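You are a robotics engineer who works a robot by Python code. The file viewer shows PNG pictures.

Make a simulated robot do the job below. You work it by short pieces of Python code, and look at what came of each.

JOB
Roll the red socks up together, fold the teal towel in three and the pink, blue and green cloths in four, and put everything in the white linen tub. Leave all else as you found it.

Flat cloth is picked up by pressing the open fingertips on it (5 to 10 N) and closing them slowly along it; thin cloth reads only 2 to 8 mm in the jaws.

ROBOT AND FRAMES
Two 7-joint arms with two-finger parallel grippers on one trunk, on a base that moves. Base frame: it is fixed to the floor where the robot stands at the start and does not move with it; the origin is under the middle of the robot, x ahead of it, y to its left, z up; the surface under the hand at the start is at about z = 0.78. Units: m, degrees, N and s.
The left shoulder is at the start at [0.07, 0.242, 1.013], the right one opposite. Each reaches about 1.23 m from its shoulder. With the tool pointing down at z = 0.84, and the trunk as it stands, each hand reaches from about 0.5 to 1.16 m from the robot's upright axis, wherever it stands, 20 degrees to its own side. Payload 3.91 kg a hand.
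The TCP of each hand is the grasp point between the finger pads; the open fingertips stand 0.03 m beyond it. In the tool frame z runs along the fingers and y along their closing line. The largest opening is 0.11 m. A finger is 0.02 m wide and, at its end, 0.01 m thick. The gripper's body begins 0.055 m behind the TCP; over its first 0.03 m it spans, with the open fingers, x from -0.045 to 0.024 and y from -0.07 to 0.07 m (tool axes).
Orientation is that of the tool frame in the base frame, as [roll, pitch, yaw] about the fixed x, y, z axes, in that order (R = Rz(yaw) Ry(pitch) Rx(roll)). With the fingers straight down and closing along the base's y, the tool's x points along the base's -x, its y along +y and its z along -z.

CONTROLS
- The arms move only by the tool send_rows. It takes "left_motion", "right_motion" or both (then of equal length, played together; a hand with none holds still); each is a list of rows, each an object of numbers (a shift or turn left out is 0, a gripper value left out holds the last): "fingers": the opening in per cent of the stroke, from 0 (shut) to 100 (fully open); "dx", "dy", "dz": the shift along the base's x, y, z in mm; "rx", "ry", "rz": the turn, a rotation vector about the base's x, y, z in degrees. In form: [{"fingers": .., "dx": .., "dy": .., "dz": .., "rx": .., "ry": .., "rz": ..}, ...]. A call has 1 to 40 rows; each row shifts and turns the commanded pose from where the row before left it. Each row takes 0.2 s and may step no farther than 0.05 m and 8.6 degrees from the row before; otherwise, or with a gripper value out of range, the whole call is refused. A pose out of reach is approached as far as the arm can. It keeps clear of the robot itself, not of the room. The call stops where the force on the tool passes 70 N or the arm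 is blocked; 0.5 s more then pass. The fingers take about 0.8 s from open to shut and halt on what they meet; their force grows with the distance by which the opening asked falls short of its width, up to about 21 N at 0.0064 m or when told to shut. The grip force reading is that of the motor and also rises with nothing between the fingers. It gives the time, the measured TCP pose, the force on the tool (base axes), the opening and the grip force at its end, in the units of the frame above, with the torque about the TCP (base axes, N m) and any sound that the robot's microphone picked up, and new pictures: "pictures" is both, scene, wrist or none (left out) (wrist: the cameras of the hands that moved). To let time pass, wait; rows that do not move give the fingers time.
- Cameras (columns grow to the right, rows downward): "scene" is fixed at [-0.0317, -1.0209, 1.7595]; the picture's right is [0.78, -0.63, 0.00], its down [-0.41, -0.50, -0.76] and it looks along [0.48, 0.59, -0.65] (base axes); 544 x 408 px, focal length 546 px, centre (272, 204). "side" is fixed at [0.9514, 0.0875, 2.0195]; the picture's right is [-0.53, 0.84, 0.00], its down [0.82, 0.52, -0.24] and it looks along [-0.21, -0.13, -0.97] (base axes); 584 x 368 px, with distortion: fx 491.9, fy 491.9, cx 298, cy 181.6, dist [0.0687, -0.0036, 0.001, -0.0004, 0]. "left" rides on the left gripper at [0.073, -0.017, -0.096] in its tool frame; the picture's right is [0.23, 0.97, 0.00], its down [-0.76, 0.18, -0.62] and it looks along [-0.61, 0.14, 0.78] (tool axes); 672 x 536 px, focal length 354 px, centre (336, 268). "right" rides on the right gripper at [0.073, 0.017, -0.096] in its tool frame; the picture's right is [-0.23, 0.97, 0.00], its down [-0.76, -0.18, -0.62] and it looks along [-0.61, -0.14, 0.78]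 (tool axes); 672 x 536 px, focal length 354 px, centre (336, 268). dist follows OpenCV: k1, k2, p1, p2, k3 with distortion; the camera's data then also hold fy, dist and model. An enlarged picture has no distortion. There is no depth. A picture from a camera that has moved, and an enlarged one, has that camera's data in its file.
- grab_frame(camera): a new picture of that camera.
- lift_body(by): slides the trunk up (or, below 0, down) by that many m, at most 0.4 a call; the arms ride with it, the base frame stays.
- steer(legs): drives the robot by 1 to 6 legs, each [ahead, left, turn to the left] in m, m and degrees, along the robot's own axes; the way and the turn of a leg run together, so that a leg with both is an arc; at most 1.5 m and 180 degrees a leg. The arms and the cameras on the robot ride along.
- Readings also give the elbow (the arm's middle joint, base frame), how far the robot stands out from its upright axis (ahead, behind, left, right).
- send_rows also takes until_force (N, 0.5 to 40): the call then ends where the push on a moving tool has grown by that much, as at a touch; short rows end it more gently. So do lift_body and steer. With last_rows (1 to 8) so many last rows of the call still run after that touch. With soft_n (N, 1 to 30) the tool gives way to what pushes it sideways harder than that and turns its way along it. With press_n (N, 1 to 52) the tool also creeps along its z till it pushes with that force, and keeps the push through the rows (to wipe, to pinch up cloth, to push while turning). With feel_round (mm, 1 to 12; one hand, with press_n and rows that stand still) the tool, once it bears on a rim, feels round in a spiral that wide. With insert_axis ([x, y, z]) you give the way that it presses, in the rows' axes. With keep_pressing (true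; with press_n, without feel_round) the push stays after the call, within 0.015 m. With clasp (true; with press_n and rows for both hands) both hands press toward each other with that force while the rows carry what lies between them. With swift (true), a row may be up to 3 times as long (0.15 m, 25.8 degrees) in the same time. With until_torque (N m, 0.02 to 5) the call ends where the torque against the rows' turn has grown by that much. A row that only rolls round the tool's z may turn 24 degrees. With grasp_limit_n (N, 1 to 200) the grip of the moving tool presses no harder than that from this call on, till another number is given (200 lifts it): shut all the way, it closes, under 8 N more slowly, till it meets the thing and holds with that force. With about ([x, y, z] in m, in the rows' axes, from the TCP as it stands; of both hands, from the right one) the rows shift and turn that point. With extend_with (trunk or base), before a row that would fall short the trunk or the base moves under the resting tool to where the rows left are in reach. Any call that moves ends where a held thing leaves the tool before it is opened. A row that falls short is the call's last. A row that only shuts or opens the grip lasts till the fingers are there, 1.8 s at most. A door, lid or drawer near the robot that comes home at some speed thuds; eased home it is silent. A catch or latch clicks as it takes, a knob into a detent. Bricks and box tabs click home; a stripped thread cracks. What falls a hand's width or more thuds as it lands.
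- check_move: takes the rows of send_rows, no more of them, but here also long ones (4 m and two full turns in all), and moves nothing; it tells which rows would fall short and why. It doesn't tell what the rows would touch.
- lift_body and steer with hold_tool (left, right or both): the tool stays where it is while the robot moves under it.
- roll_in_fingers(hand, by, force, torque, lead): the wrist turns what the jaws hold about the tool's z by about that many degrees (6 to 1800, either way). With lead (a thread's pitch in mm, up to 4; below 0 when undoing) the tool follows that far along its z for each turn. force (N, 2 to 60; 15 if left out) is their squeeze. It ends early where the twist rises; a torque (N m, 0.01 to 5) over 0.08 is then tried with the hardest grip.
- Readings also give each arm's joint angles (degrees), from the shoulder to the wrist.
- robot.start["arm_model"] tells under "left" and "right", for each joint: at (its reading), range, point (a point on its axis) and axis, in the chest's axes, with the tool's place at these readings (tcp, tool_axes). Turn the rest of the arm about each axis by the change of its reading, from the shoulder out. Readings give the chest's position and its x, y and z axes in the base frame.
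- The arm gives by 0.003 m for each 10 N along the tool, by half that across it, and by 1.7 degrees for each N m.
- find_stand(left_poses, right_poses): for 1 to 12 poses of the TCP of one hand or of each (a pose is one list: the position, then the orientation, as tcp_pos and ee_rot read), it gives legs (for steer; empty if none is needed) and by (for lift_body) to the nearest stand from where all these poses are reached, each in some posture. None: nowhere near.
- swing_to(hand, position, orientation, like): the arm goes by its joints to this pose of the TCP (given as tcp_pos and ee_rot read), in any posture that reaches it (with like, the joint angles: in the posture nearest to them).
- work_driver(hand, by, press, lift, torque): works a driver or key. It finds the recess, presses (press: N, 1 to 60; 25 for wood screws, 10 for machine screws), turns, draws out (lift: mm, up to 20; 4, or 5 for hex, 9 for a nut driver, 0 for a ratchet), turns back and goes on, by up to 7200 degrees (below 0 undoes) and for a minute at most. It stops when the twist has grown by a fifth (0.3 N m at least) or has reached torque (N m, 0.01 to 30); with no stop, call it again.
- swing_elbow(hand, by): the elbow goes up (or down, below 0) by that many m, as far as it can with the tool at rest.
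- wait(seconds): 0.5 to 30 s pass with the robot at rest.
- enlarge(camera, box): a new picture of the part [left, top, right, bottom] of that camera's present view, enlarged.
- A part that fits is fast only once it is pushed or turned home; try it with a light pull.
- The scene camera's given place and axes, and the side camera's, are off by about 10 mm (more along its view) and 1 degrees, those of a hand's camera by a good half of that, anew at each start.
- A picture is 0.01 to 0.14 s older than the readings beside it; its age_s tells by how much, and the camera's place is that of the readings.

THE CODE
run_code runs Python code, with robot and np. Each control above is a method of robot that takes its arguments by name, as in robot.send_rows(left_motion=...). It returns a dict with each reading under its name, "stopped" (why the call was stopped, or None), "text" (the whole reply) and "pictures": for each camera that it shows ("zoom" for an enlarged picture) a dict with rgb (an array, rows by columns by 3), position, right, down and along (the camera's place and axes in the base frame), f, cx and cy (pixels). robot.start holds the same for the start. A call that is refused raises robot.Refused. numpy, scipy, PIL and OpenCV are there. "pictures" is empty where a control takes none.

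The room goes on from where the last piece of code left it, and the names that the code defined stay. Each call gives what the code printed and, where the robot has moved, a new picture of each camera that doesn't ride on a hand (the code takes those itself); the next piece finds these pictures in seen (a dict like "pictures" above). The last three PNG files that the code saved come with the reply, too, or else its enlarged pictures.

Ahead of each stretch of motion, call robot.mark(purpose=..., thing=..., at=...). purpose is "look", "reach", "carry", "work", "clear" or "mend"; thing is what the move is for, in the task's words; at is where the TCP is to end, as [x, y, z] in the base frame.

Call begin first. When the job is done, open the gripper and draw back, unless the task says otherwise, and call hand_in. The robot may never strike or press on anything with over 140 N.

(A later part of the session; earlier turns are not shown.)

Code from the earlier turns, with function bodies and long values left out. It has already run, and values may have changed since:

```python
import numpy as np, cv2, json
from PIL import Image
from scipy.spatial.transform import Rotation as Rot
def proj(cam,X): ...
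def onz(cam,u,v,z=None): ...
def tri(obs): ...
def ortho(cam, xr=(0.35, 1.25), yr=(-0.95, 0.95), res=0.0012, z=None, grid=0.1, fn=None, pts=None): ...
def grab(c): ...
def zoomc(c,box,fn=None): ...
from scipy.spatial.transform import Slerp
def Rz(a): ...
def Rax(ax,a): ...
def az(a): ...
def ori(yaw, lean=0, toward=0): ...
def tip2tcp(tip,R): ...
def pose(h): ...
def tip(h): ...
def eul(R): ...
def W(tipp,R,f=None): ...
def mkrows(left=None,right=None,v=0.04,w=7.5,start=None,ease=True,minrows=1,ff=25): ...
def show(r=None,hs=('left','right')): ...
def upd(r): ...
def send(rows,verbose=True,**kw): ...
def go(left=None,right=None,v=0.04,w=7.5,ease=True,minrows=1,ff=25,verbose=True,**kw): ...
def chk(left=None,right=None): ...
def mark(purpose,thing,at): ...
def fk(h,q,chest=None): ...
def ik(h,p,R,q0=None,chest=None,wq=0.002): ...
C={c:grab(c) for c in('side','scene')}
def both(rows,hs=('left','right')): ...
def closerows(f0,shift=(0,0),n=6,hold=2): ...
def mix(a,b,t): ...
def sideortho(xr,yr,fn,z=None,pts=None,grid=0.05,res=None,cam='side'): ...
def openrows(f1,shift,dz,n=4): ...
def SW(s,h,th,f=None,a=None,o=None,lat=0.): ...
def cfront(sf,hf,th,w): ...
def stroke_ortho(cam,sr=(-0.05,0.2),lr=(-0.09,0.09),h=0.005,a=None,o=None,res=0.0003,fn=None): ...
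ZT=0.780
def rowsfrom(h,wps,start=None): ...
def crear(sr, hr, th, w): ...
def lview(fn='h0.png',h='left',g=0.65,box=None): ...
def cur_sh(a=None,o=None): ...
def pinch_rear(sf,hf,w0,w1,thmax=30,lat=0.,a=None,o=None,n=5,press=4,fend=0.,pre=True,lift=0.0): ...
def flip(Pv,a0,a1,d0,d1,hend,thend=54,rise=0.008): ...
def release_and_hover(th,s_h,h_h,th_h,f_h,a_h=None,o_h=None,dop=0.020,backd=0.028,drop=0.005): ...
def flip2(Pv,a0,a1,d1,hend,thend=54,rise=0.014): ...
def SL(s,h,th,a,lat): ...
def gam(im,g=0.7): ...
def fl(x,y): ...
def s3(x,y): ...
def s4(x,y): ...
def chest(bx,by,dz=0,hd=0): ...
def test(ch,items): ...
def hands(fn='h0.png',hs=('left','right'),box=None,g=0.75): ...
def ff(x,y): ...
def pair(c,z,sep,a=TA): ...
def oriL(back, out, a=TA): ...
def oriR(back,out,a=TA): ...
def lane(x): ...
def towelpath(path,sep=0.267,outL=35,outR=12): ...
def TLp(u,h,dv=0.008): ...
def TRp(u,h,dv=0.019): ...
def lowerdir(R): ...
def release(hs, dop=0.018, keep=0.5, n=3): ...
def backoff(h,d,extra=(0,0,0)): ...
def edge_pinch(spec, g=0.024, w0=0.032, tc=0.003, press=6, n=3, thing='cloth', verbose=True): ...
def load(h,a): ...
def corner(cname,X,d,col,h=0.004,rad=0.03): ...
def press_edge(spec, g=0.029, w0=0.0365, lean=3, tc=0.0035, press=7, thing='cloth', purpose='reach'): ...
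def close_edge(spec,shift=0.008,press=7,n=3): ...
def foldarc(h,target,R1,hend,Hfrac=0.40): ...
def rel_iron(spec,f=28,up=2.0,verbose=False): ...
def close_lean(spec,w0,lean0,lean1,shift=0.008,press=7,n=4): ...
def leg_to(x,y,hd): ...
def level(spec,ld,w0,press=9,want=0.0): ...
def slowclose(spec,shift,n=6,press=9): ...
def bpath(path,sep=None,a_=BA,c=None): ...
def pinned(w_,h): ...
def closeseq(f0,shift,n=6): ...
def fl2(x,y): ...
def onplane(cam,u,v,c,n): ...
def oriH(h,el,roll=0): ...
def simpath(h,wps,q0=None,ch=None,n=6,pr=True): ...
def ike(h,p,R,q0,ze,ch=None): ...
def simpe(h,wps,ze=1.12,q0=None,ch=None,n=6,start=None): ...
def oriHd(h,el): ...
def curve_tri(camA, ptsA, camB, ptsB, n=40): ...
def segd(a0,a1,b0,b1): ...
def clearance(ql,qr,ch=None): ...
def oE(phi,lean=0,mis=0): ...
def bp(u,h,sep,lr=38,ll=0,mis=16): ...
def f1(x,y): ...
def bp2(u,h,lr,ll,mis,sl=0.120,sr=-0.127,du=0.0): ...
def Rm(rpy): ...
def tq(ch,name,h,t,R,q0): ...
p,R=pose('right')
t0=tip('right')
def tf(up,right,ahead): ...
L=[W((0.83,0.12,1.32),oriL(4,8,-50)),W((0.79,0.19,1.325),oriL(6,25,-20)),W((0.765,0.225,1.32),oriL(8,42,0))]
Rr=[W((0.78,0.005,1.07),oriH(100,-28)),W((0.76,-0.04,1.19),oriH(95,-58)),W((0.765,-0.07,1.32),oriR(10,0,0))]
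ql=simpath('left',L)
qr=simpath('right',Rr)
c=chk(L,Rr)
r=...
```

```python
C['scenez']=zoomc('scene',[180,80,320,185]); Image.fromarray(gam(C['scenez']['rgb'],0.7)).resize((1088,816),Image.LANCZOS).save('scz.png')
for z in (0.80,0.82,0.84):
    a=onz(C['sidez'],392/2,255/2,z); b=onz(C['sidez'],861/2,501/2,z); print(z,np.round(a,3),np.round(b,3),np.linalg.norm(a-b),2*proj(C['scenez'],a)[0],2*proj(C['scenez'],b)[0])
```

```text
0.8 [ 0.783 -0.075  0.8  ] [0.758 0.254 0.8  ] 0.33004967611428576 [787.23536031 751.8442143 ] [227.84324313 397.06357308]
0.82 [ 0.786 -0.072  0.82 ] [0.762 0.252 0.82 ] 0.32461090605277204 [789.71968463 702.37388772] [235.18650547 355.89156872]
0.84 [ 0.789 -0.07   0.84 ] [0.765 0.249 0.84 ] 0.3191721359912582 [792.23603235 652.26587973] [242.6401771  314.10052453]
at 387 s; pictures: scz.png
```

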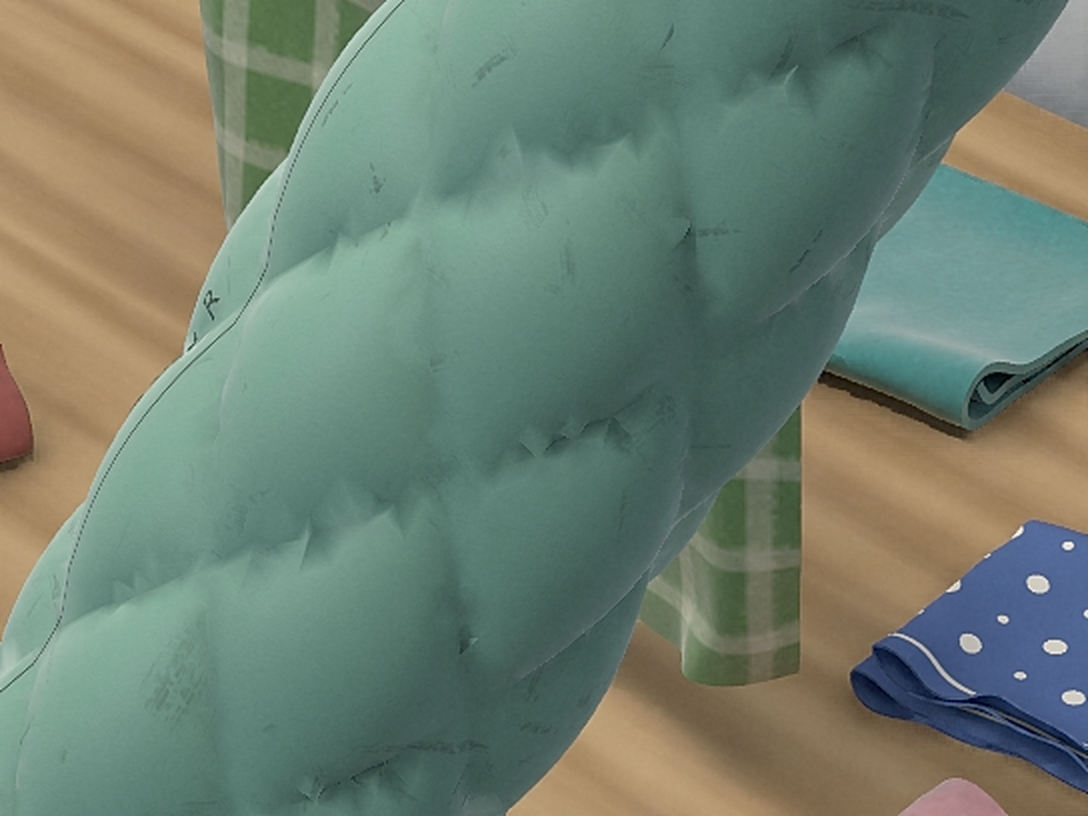

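```python
yL,yR=0.234,-0.078
def gp(x,h,back,out=45,dl=0.0,dxl=0.0): return W((x+dxl,yL,ZT+h+dl),oriL(back,out,0)),W((x,yR,ZT+h),oriR(back,0,0))
P=[gp(0.772,0.508,7),gp(0.753,0.482,6),gp(0.70,0.445,4),gp(0.63,0.375,1),gp(0.56,0.30,-3),gp(0.528,0.25,-6),gp(0.525,0.232,-8)]
L=[p[0] for p in P]; Rr=[p[1] for p in P]
ql=simpath('left',L,n=2); qr=simpath('right',Rr,n=2); c=chk(L,Rr)
if 'every row' in c['text']:
    mark('work','green cloth',Rr[-1][0])
    r=go(L,Rr,v=0.024,w=6); print(r['right_elbow'])
    hands('h.png')
    sideortho((0.42,0.92),(-0.18,0.36),'so.png')
```

```text
left [0.769 0.255 1.309] err 0.00 [139, 60, -108, 92, 150, -84, -58]
left [0.751 0.255 1.283] err 0.00 [139, 63, -109, 96, 150, -83, -57]
left [0.699 0.255 1.246] err 0.00 [140, 69, -110, 104, 149, -82, -53]
left [0.63  0.255 1.176] err 0.00 [141, 77, -111, 116, 147, -81, -49]
left [0.561 0.255 1.101] err 0.00 [140, 87, -112, 126, 145, -81, -46]
left [0.53  0.255 1.051] err 0.00 [138, 91, -114, 131, 143, -82, -45]
left [0.528 0.255 1.033] err 0.00 [137, 92, -115, 132, 142, -82, -45]
right [ 0.768 -0.078  1.318] err 0.00 [151, 19, -118, 89, -40, 89, -31]
right [ 0.75  -0.078  1.292] err 0.00 [151, 20, -118, 93, -40, 87, -28]
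right [ 0.698 -0.078  1.255] err 0.00 [152, 22, -117, 102, -38, 83, -24]
right [ 0.629 -0.078  1.185] err 0.00 [153, 24, -117, 113, -36, 77, -18]
right [ 0.562 -0.078  1.11 ] err 0.00 [153, 24, -117, 124, -35, 69, -12]
right [ 0.531 -0.078  1.06 ] err 0.00 [151, 23, -118, 129, -35, 64, -10]
right [ 0.529 -0.078  1.042] err 0.00 [149, 22, -118, 129, -34, 63, -10]
check 10 every row is in reach
rows 19 wall 26s
t 391.8 stopped None
  left tip [0.5239, 0.2342, 1.0118] rot [-168.5, 44.4, 97.9] F [1.2, 0.1, -0.4] op 0.0019 g 21.6 q [136.1, 92.3, -113.1, 132.6, 142.5, -82.2, -43.8]
  right tip [0.5253, -0.079, 1.0127] rot [-172.2, 0.3, 90.0] F [0.4, 0.2, -0.5] op 0.0019 g 21.2 q [146.6, 24.4, -114.6, 130.3, -37.2, 65.4, -6.3]
   ["left joints allow a turn about the tool's z of: [120.0, -210.0]", "right joints allow a turn about the tool's z of: [210.0, -200.0]"]
[0.499, -0.543, 1.424]
at 393 s; pictures: scene, side, h.png, so.png
```

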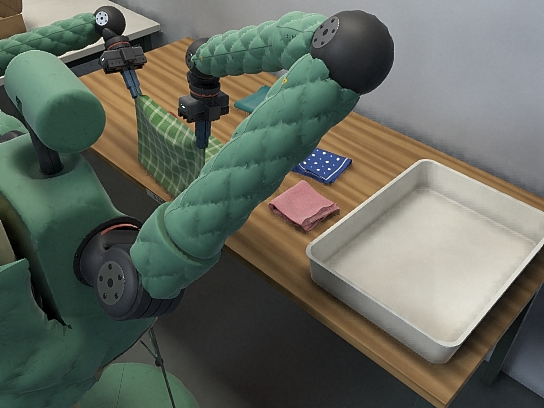

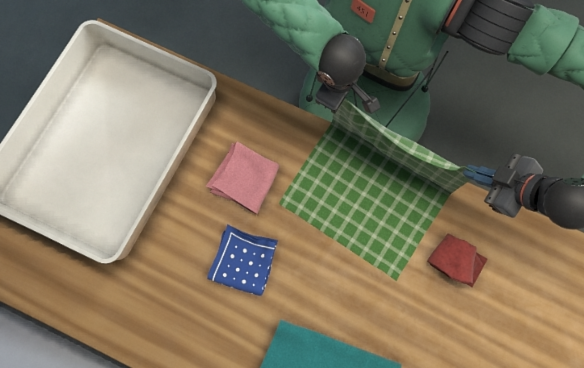

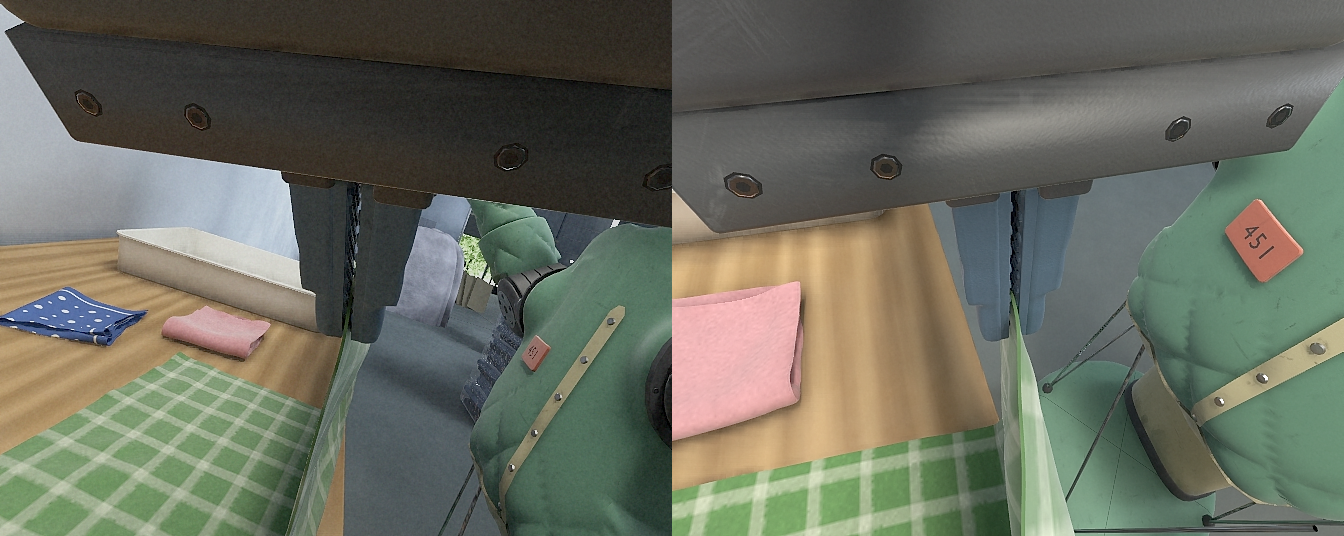

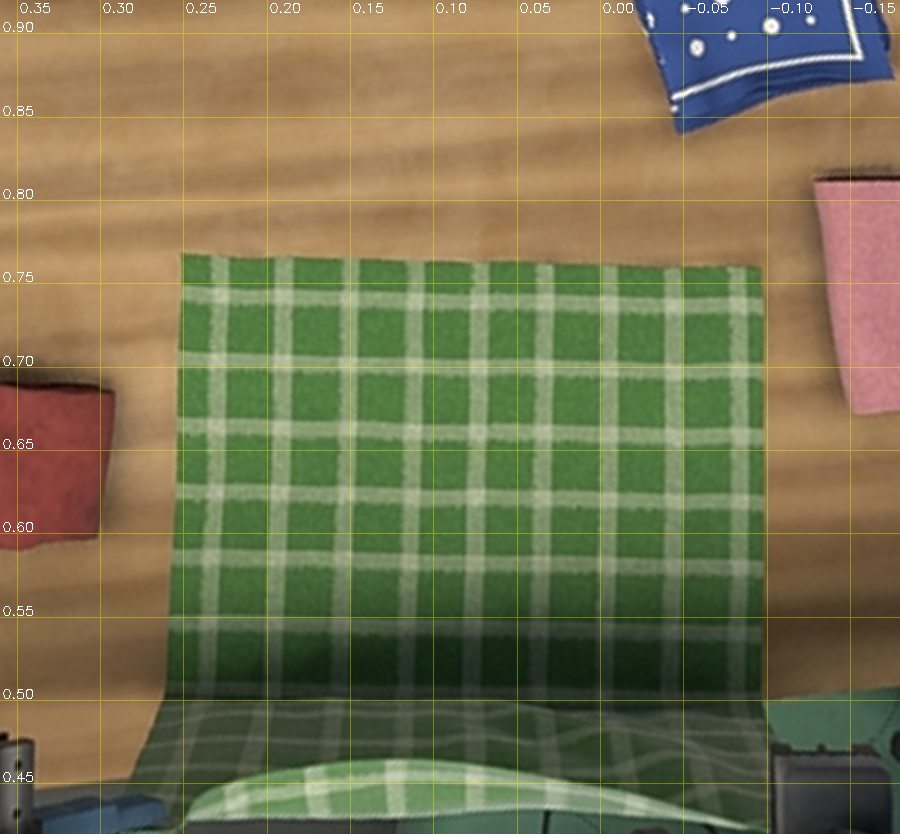

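```python
yL,yR=0.233,-0.081
def gp2(x,h,bl,br,dl=0.0,dxl=0.0): return W((x+dxl,yL,ZT+h+dl),oriL(bl,45,0)),W((x,yR,ZT+h),oriR(br,0,0))
P=[gp2(0.56,0.227,-10,-12,0.003),gp2(0.62,0.195,-14,-19,0.004,0.003),gp2(0.68,0.132,-17,-27,0.004,0.007),gp2(0.72,0.062,-20,-33,0.004,0.01),gp2(0.735,0.0135,-21,-36,0.004,0.011)]
L=[p[0] for p in P]; Rr=[p[1] for p in P]
ql=simpath('left',L,n=2); qr=simpath('right',Rr,n=2); c=chk(L,Rr)
if 'every row' in c['text']:
    mark('work','green cloth',Rr[-1][0])
    r=go(L,Rr,v=0.022,w=6); print(r['right_elbow'])
    hands('h.png')
    sideortho((0.42,0.92),(-0.18,0.36),'so.png')
```

```text
left [0.564 0.254 1.031] err 0.00 [134, 87, -115, 128, 143, -80, -46]
left [0.628 0.254 1.   ] err 0.00 [129, 80, -118, 121, 144, -78, -51]
left [0.693 0.254 0.936] err 0.00 [122, 74, -121, 114, 145, -75, -57]
left [0.737 0.254 0.866] err 0.00 [115, 68, -123, 107, 146, -72, -63]
left [0.754 0.254 0.817] err 0.00 [111, 66, -124, 104, 146, -70, -66]
right [ 0.566 -0.081  1.036] err 0.00 [142, 25, -116, 125, -37, 68, -11]
right [ 0.63  -0.081  1.003] err 0.00 [135, 24, -119, 118, -36, 72, -17]
right [ 0.694 -0.081  0.939] err 0.00 [126, 23, -122, 110, -35, 75, -24]
right [ 0.736 -0.081  0.867] err 0.00 [118, 21, -124, 103, -35, 77, -29]
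right [ 0.753 -0.081  0.818] err 0.00 [113, 20, -125, 99, -35, 78, -31]
check 8 every row is in reach
rows 17 wall 24s
t 396.8 stopped None
  left tip [0.746, 0.2328, 0.7973] rot [-151.7, 41.4, 109.7] F [1.2, 0.0, -0.1] op 0.0019 g 21.3 q [108.3, 68.1, -118.7, 106.5, 143.2, -71.2, -63.1]
  right tip [0.7358, -0.0813, 0.7931] rot [-143.9, 0.0, 90.0] F [0.8, 0.1, 0.0] op 0.0019 g 21.3 q [114.7, 20.2, -125.2, 101.1, -35.0, 76.8, -30.9]
   ["left joints allow a turn about the tool's z of: [110.0, -240.0]", "right joints allow a turn about the tool's z of: [220.0, -160.0]"]
[0.684, -0.498, 1.204]
at 397 s; pictures: scene, side, h.png, so.png
```

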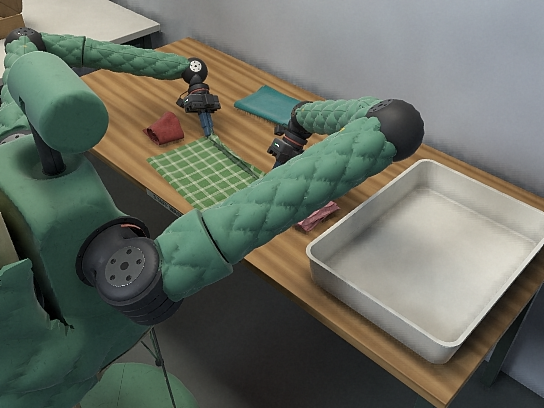

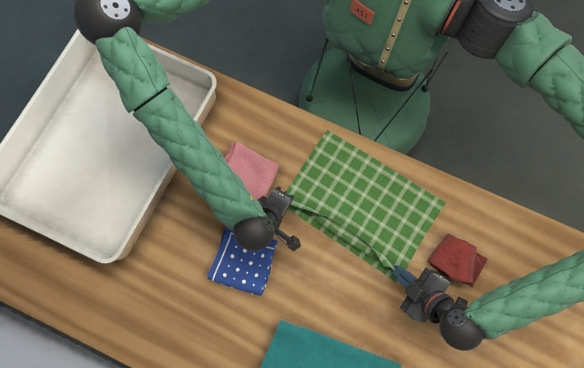

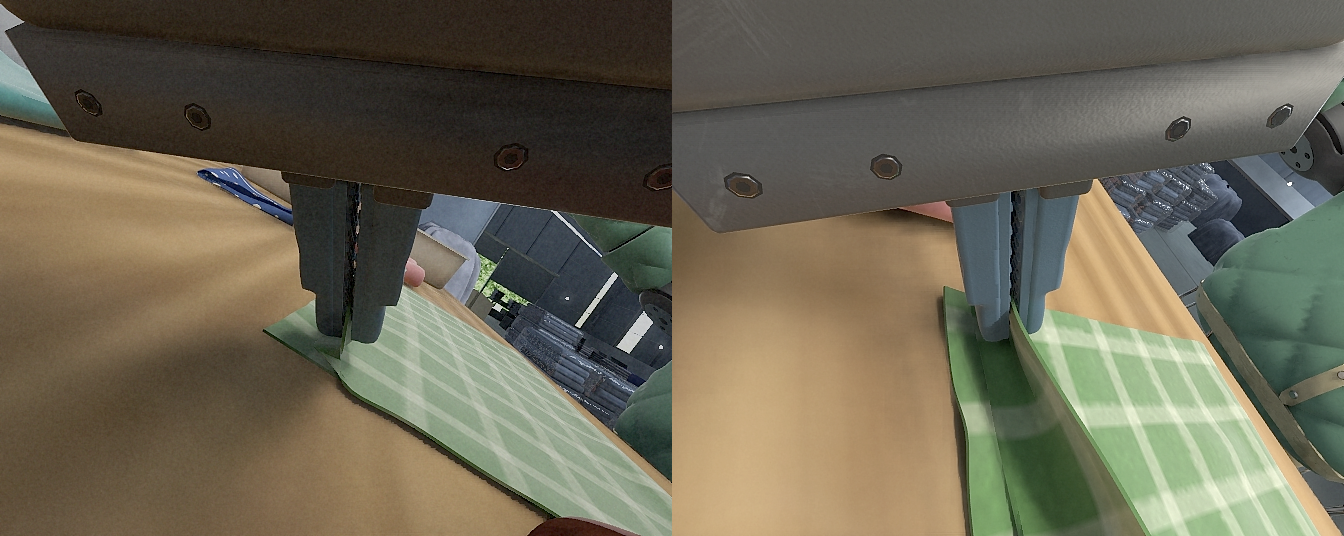

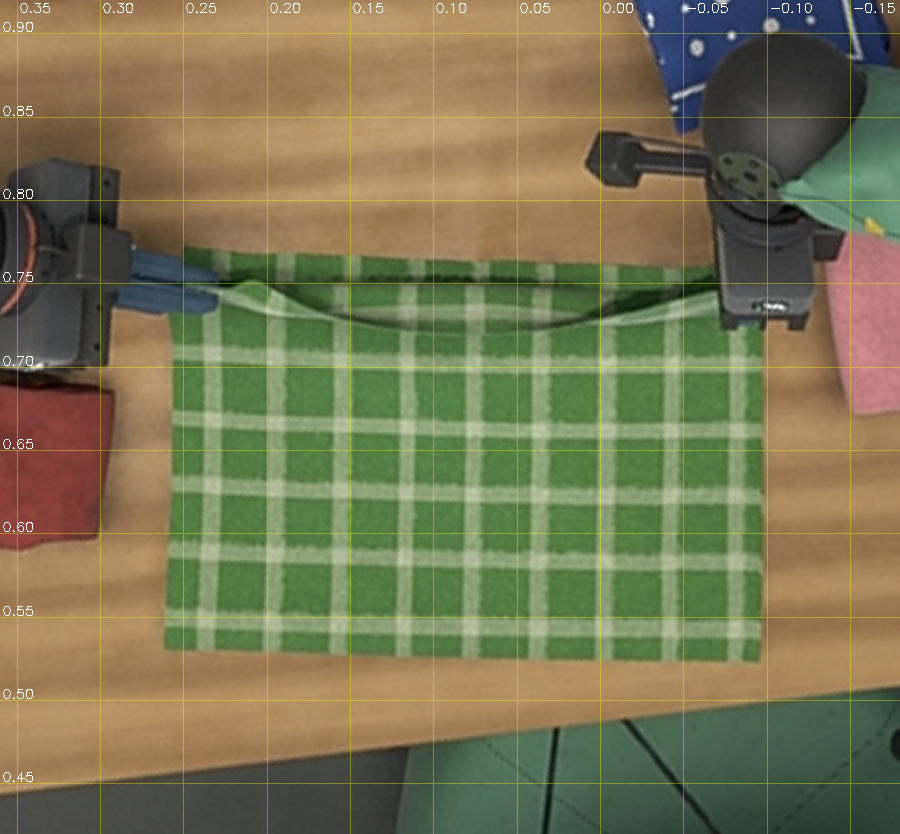

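```python
P=[gp2(0.70,0.065,-17,-28,0.004,0.008),gp2(0.62,0.155,-12,-18,0.003,0.005),gp2(0.545,0.228,-8,-10,0.002,0.004),gp2(0.506,0.238,-7,-8,0.002,0.005)]
P2=[gp2(0.548,0.203,-10,-12,0.003,0.006),gp2(0.61,0.146,-14,-19,0.004,0.007),gp2(0.67,0.088,-17,-27,0.004,0.009),gp2(0.716,0.042,-20,-33,0.004,0.01),gp2(0.737,0.0145,-21,-36,0.004,0.011)]
L=[p[0] for p in P+P2]; Rr=[p[1] for p in P+P2]
c=chk(L,Rr)
if 'every row' in c['text']:
    mark('mend','green cloth',Rr[-1][0])
    r=go(L[:4],Rr[:4],v=0.028,w=6,verbose=False)
    sideortho((0.42,0.92),(-0.18,0.36),'so0.png')
    r=go(L[4:],Rr[4:],v=0.022,w=6)
    hands('h.png')
    sideortho((0.42,0.92),(-0.18,0.36),'so.png')
```

```text
check 16 every row is in reach
rows 17 wall 18s
t 405.7 stopped None
  left tip [0.7482, 0.2332, 0.7984] rot [-151.6, 41.3, 109.7] F [1.4, 0.3, -0.5] op 0.0019 g 21.3 q [107.5, 67.8, -118.4, 106.0, 143.1, -71.0, -63.5]
  right tip [0.7373, -0.0818, 0.7933] rot [-144.2, 0.2, 90.0] F [0.7, -0.1, -0.5] op 0.0019 g 21.0 q [114.2, 20.2, -125.2, 101.0, -35.7, 76.6, -30.7]
   ["left joints allow a turn about the tool's z of: [110.0, -240.0]", "right joints allow a turn about the tool's z of: [220.0, -160.0]"]
at 406 s; pictures: scene, side, so0.png, h.png, so.png
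```

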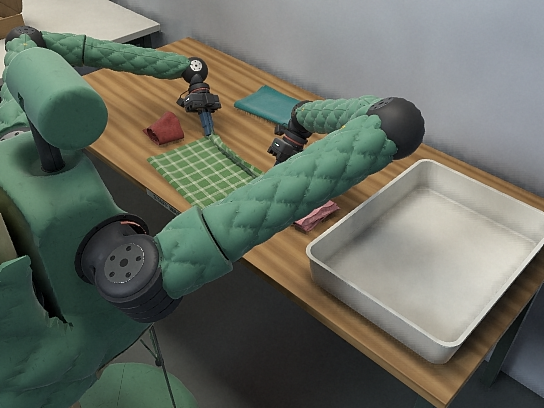

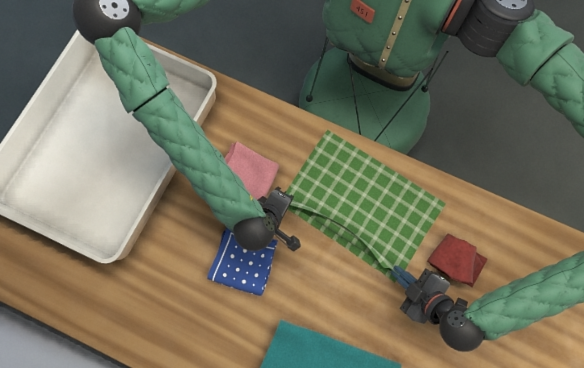

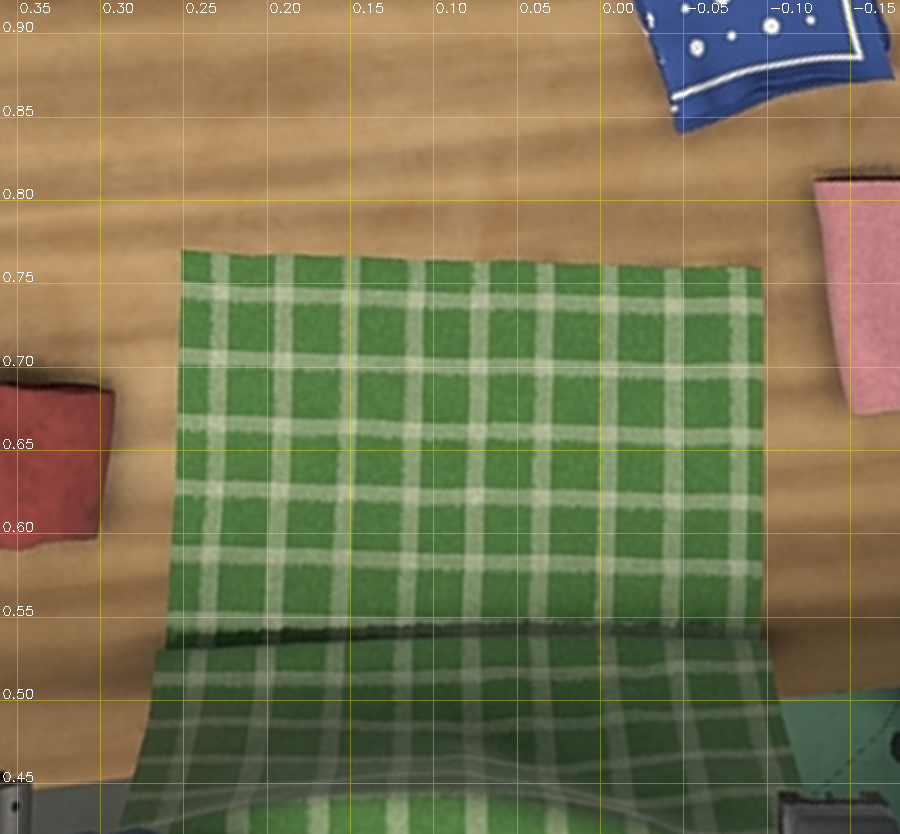

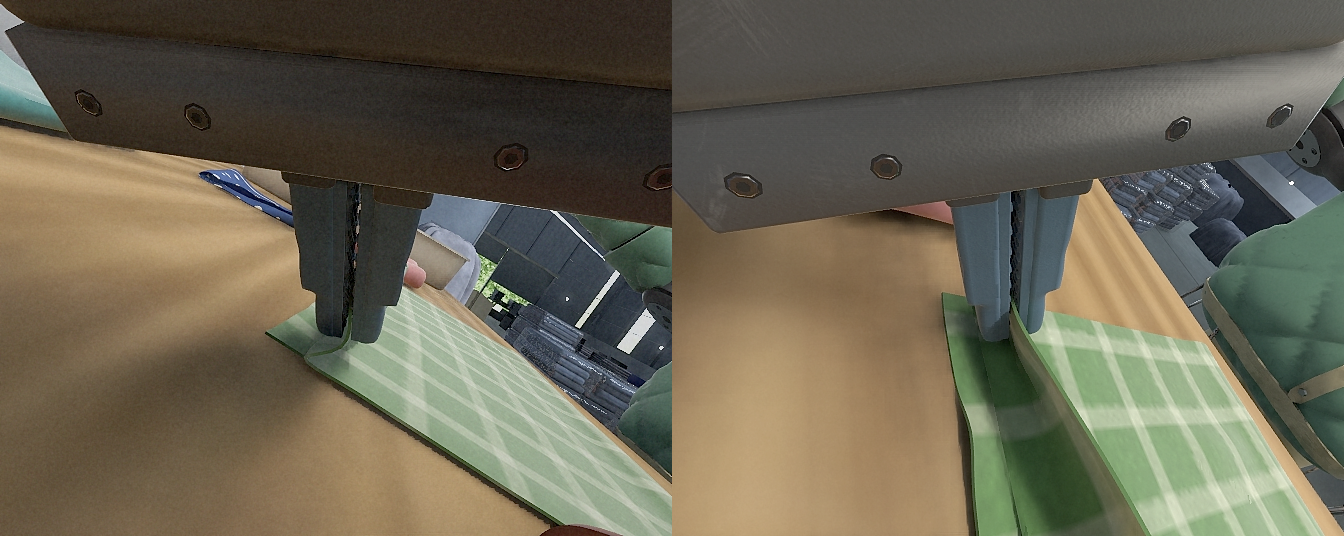

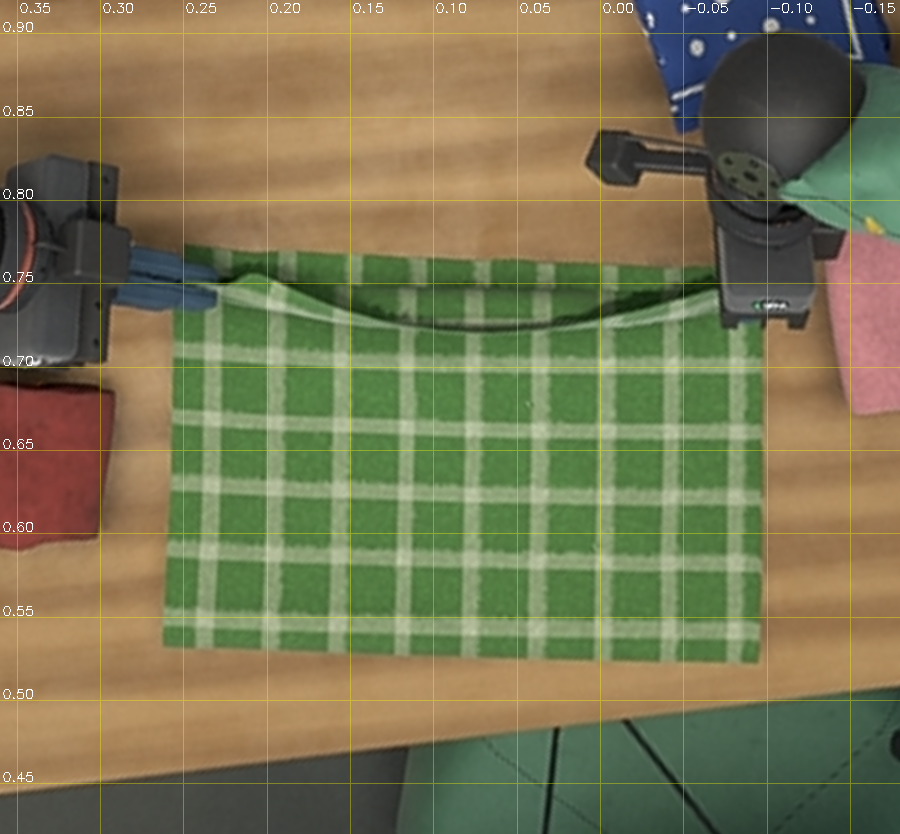

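```python
P=[gp2(0.70,0.072,-17,-28,0.004,0.008),gp2(0.62,0.165,-12,-18,0.003,0.005),gp2(0.555,0.236,-8,-10,0.002,0.004),gp2(0.52,0.257,-7,-8,0.002,0.004),gp2(0.497,0.246,-7,-8,0.002,0.005),gp2(0.495,0.229,-7,-8,0.002,0.005)]
L=[p[0] for p in P]; Rr=[p[1] for p in P]
c=chk(L,Rr)
if 'every row' in c['text']:
    mark('mend','green cloth',Rr[-1][0])
    r=go(L,Rr,v=0.026,w=6)
    sideortho((0.40,0.90),(-0.18,0.36),'so0.png')
    C['scenez']=zoomc('scene',[120,110,260,215]); Image.fromarray(gam(C['scenez']['rgb'],0.7)).save('scz.png')
```

```text
check 9 every row is in reach
rows 17 wall 21s
t 409.7 stopped None
  left tip [0.4997, 0.2336, 1.0114] rot [-169.5, 44.7, 97.3] F [1.3, -0.1, -0.8] op 0.0019 g 20.9 q [127.2, 95.2, -103.1, 135.3, 142.6, -82.3, -43.6]
  right tip [0.4951, -0.0808, 1.0092] rot [-171.8, -0.2, 90.0] F [0.4, 0.0, -0.1] op 0.0019 g 21.3 q [147.8, 24.3, -113.9, 133.4, -36.0, 62.7, -4.5]
   ["left joints allow a turn about the tool's z of: [130.0, -210.0]", "right joints allow a turn about the tool's z of: [200.0, -200.0]"]
at 411 s; pictures: scene, side, so0.png, scz.png
```

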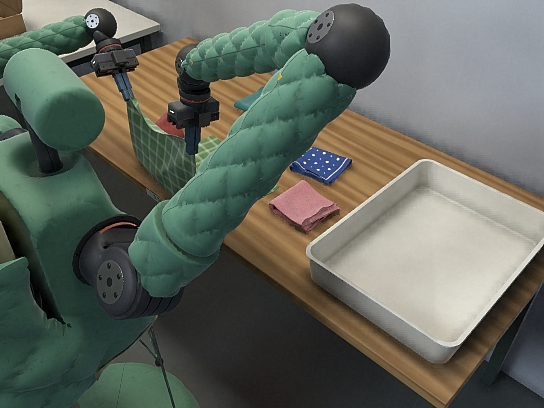

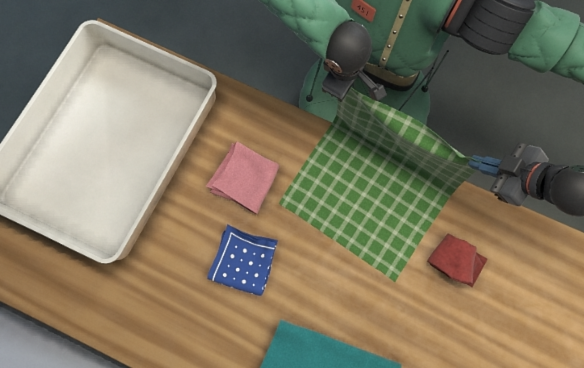

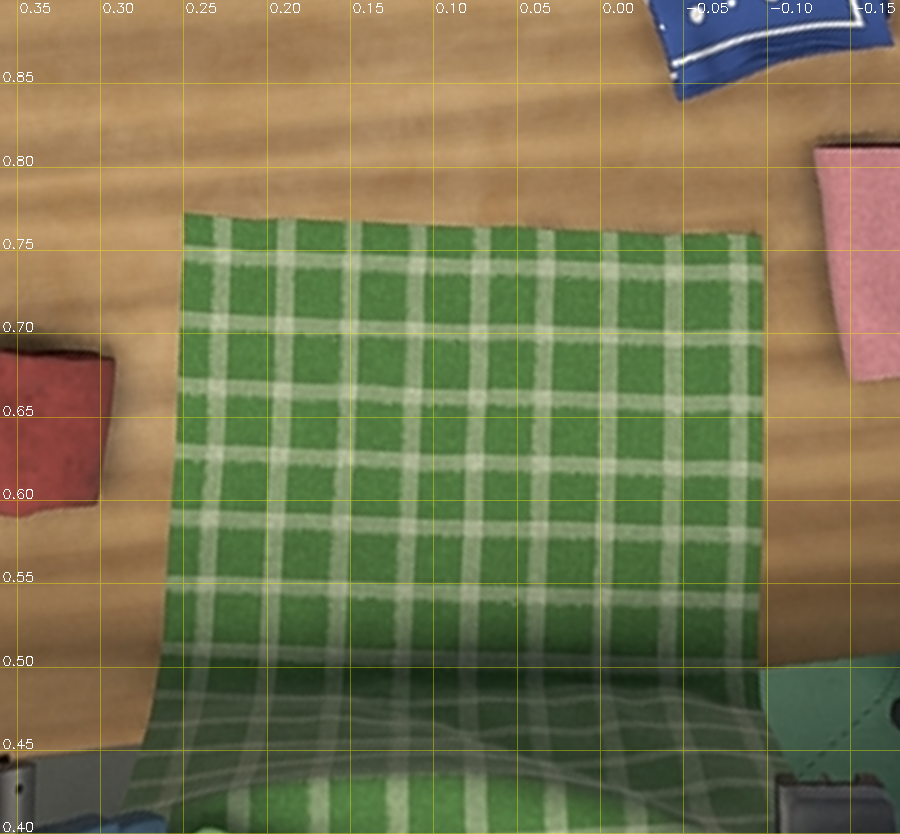

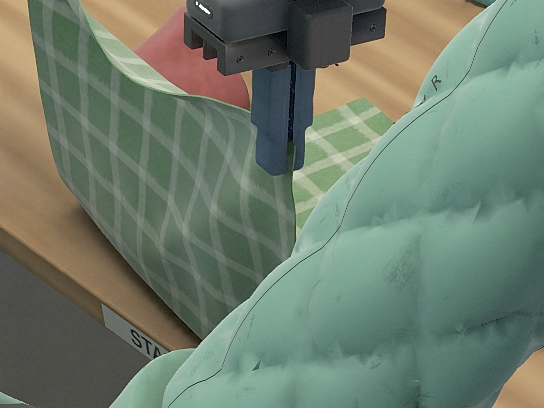

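```python
C['sidez']=zoomc('side',[320,70,540,209]); Image.fromarray(gam(C['sidez']['rgb'],0.7)).resize((1168,736),Image.LANCZOS).save('sdz.png')
C['scenez']=zoomc('scene',[105,75,225,165]); Image.fromarray(gam(C['scenez']['rgb'],0.7)).resize((1088,816),Image.LANCZOS).save('scz.png')
```

```text
at 411 s; pictures: sdz.png, scz.png
```

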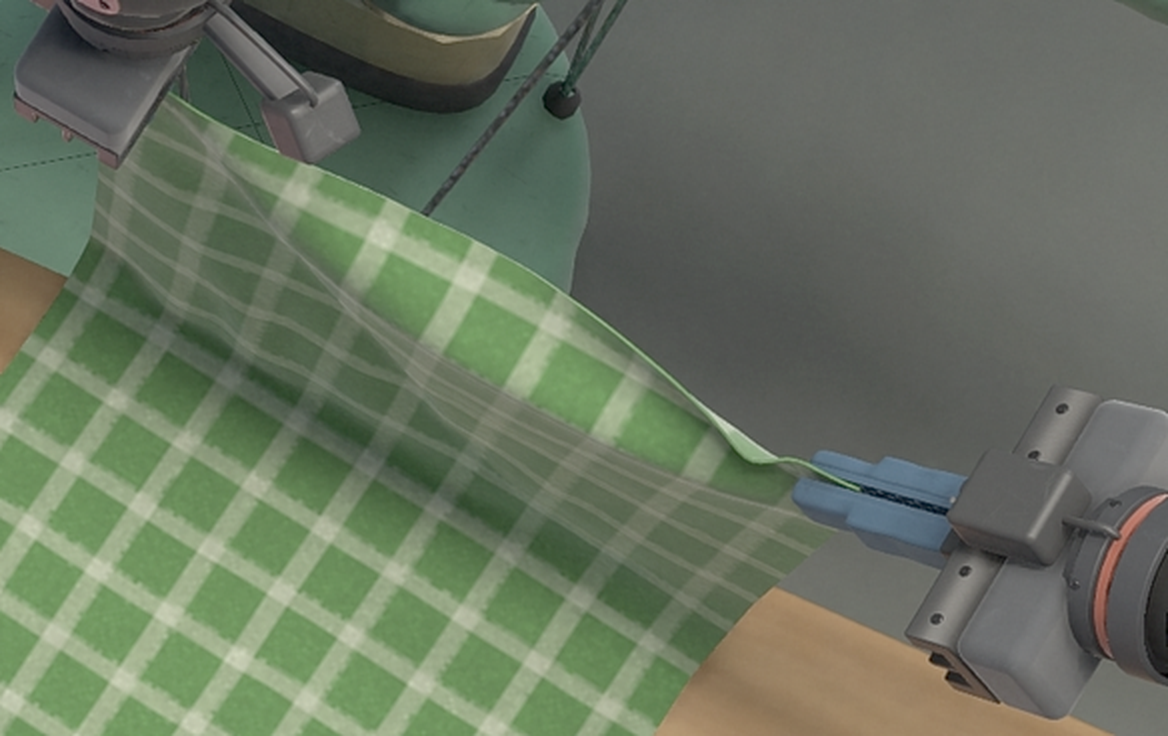

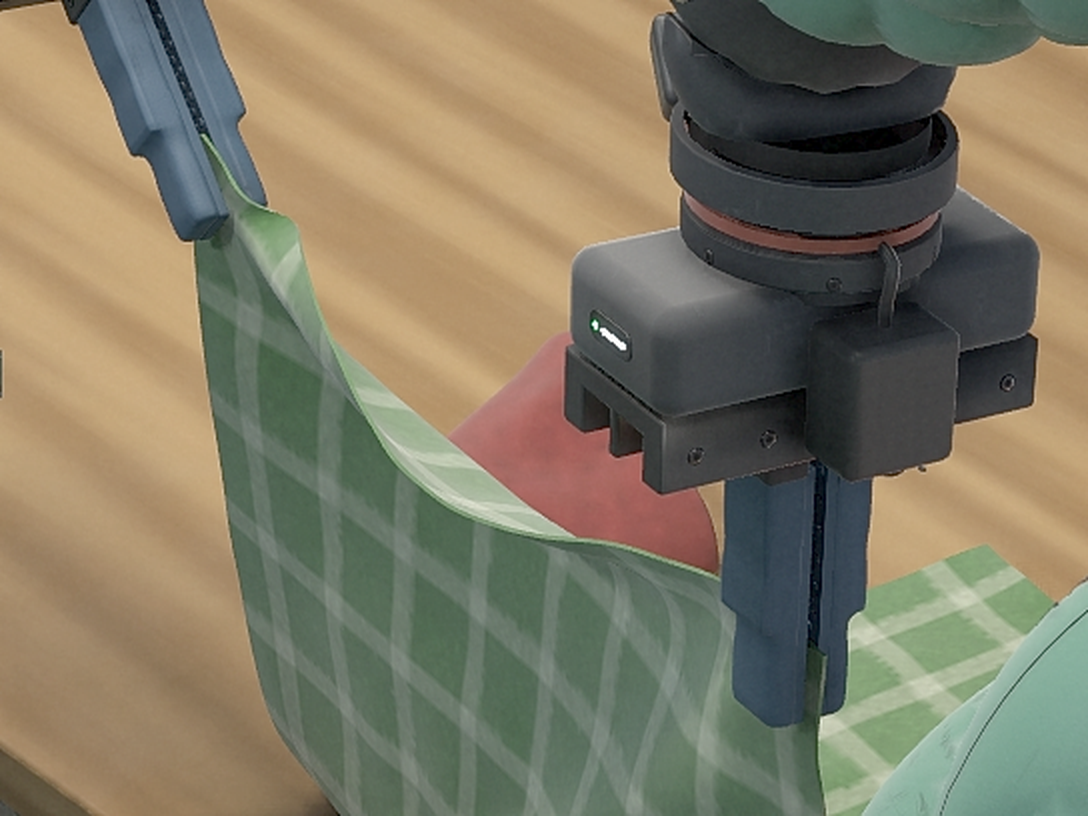

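```python
yL,yR=0.238,-0.083
P2=[gp2(0.53,0.211,-12,-16,0.003,0.008),gp2(0.60,0.143,-16,-24,0.004,0.010),gp2(0.66,0.084,-19,-30,0.004,0.011),gp2(0.708,0.038,-21,-35,0.004,0.012),gp2(0.737,0.0145,-21,-36,0.004,0.014)]
L=[p[0] for p in P2]; Rr=[p[1] for p in P2]
c=chk(L,Rr)
if 'every row' in c['text']:
    mark('work','green cloth',Rr[-1][0])
    r=go(L,Rr,v=0.022,w=6)
    hands('h.png')
    sideortho((0.42,0.92),(-0.18,0.36),'so.png')
```

```text
check 8 every row is in reach
rows 17 wall 17s
t 414.9 stopped None
  left tip [0.7508, 0.2371, 0.7983] rot [-151.9, 41.4, 109.6] F [1.6, -0.1, -0.5] op 0.0019 g 21.1 q [108.1, 67.7, -119.2, 105.6, 143.4, -71.1, -64.2]
  right tip [0.7362, -0.0828, 0.7948] rot [-144.4, 0.1, 90.0] F [0.4, 0.2, -0.6] op 0.0019 g 20.3 q [114.4, 20.4, -125.2, 101.3, -35.8, 76.4, -30.7]
   ["left joints allow a turn about the tool's z of: [110.0, -250.0]", "right joints allow a turn about the tool's z of: [220.0, -160.0]"]
at 415 s; pictures: scene, side, h.png, so.png
```

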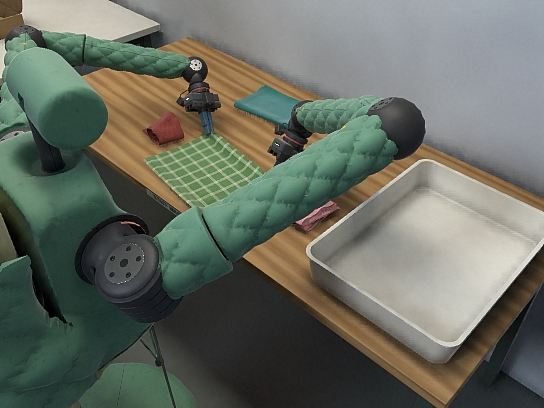

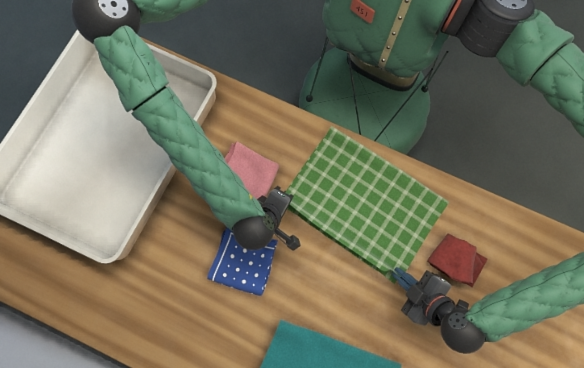

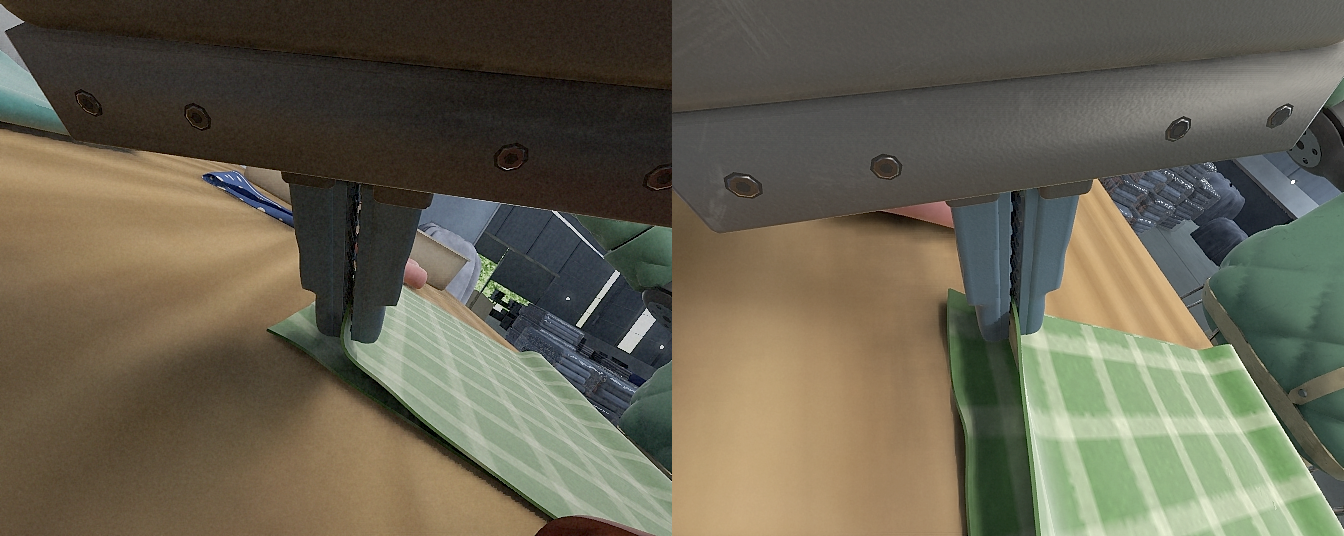

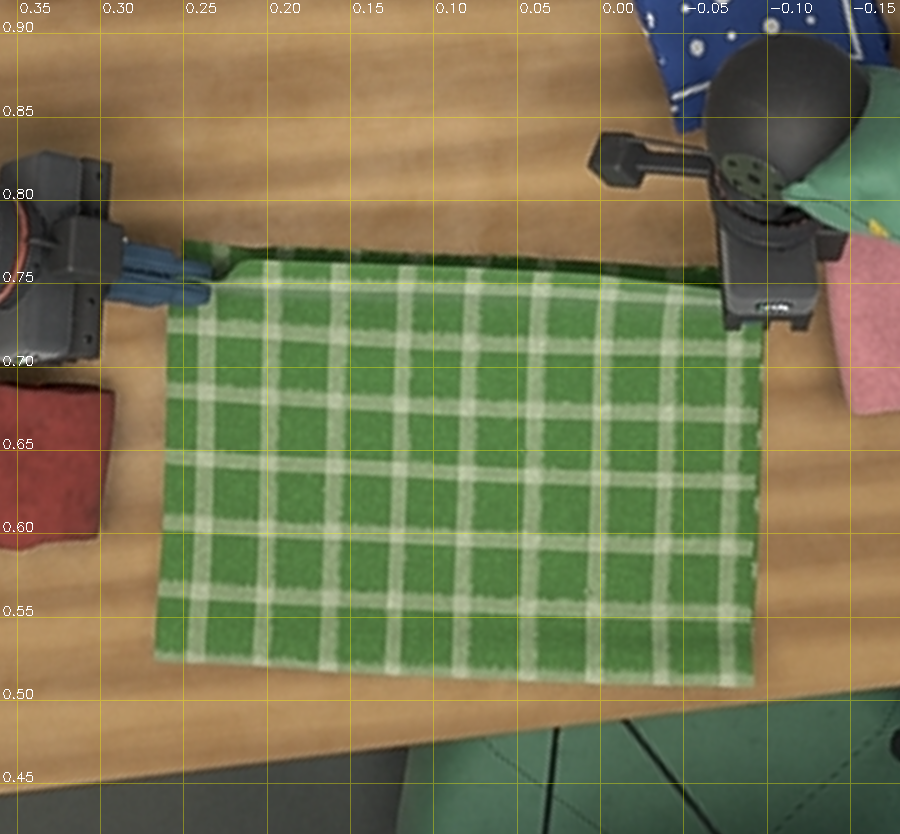

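```python
rowsR=[dict(fingers=14.,dx=-1,dz=0.5),dict(dz=0),dict(dz=0),dict(dx=9),dict(dx=13),dict(dx=12,dz=4),dict(dx=5,dz=16)]
rowsL=[dict(fingers=14.,dx=-1),dict(dz=0),dict(dz=0),dict(dx=9,dy=1),dict(dx=13,dy=2,dz=-1),dict(dx=12,dy=2,dz=3),dict(dx=5,dz=16)]
mark('clear','green cloth',pose('right')[0]+[0.038,0,0.02])
r=send({'left_motion':rowsL,'right_motion':rowsR},verbose=False)
aF=88.5
RK=ori(aF-90,-2,aF)
sl=lambda h,t: Slerp([0,1],Rot.from_matrix(np.array([pose(h)[1],RK])))(t).as_matrix()
L=[W((0.72,0.19,0.875),sl('left',0.3),25),W((0.58,0.04,0.88),sl('left',0.75),41),W((0.537,-0.08,0.82),RK)]
Rr=[W((0.77,-0.083,0.85),sl('right',0.3),25),W((0.755,-0.082,0.85),sl('right',0.75),41),W((0.735,-0.083,0.82),RK)]
for k in (1,2,3):
    ql=simpath('left',L[:k],pr=k==3); qr=simpath('right',Rr[:k],pr=k==3); print(clearance(ql,qr))
sideortho((0.42,0.92),(-0.18,0.36),'so0.png')
c=chk(L,Rr)
if 'every row' in c['text']:
    mark('reach','green cloth',Rr[-1][0])
    r=go(L,Rr,v=0.04,w=7.5)
    hands('h.png')
    a=ortho(C['left'],(0.48,0.60),(-0.16,-0.02),0.0003,ZT+0.002,0.02); b=ortho(C['right'],(0.68,0.80),(-0.16,-0.02),0.0003,ZT+0.002,0.02)
    Image.fromarray(np.hstack([a[:400],b[:400]])).save('oo.png')
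```

```text
0.3265327830497694
0.2305917880182664
left [0.722 0.207 0.9  ] err 0.00 [118, 69, -118, 118, 128, -65, -22]
left [0.579 0.046 0.909] err 0.59 [128, 53, -119, 141, 107, -64, 56]
left [ 0.537 -0.081  0.85 ] err 0.00 [98, 33, -94, 141, 95, -87, 103]
right [ 0.783 -0.08   0.877] err 0.00 [116, 20, -120, 99, -45, 83, -52]
right [ 0.759 -0.08   0.88 ] err 0.00 [116, 24, -115, 109, -63, 76, -79]
right [ 0.735 -0.084  0.85 ] err 0.00 [115, 27, -114, 117, -75, 68, -92]
0.19557817444678563
check 13 every row is in reach
rows 15 wall 3s
t 420.8 stopped None
  left tip [0.5378, -0.08, 0.8198] rot [178.0, -0.3, 178.7] F [-0.1, 0.2, 0.0] op 0.0437 g 0.0 q [129.9, 23.3, -122.0, 141.3, 105.6, -56.7, 97.7]
  right tip [0.7355, -0.0833, 0.8197] rot [178.0, -0.4, 178.7] F [0.8, 0.2, -0.6] op 0.044 g 0.1 q [115.0, 27.5, -114.1, 118.1, -75.2, 67.7, -92.1]
   ["left joints allow a turn about the tool's z of: [270.0, -110.0]", "right joints allow a turn about the tool's z of: [290.0, -80.0]"]
at 421 s; pictures: scene, side, so0.png, h.png, oo.png
```

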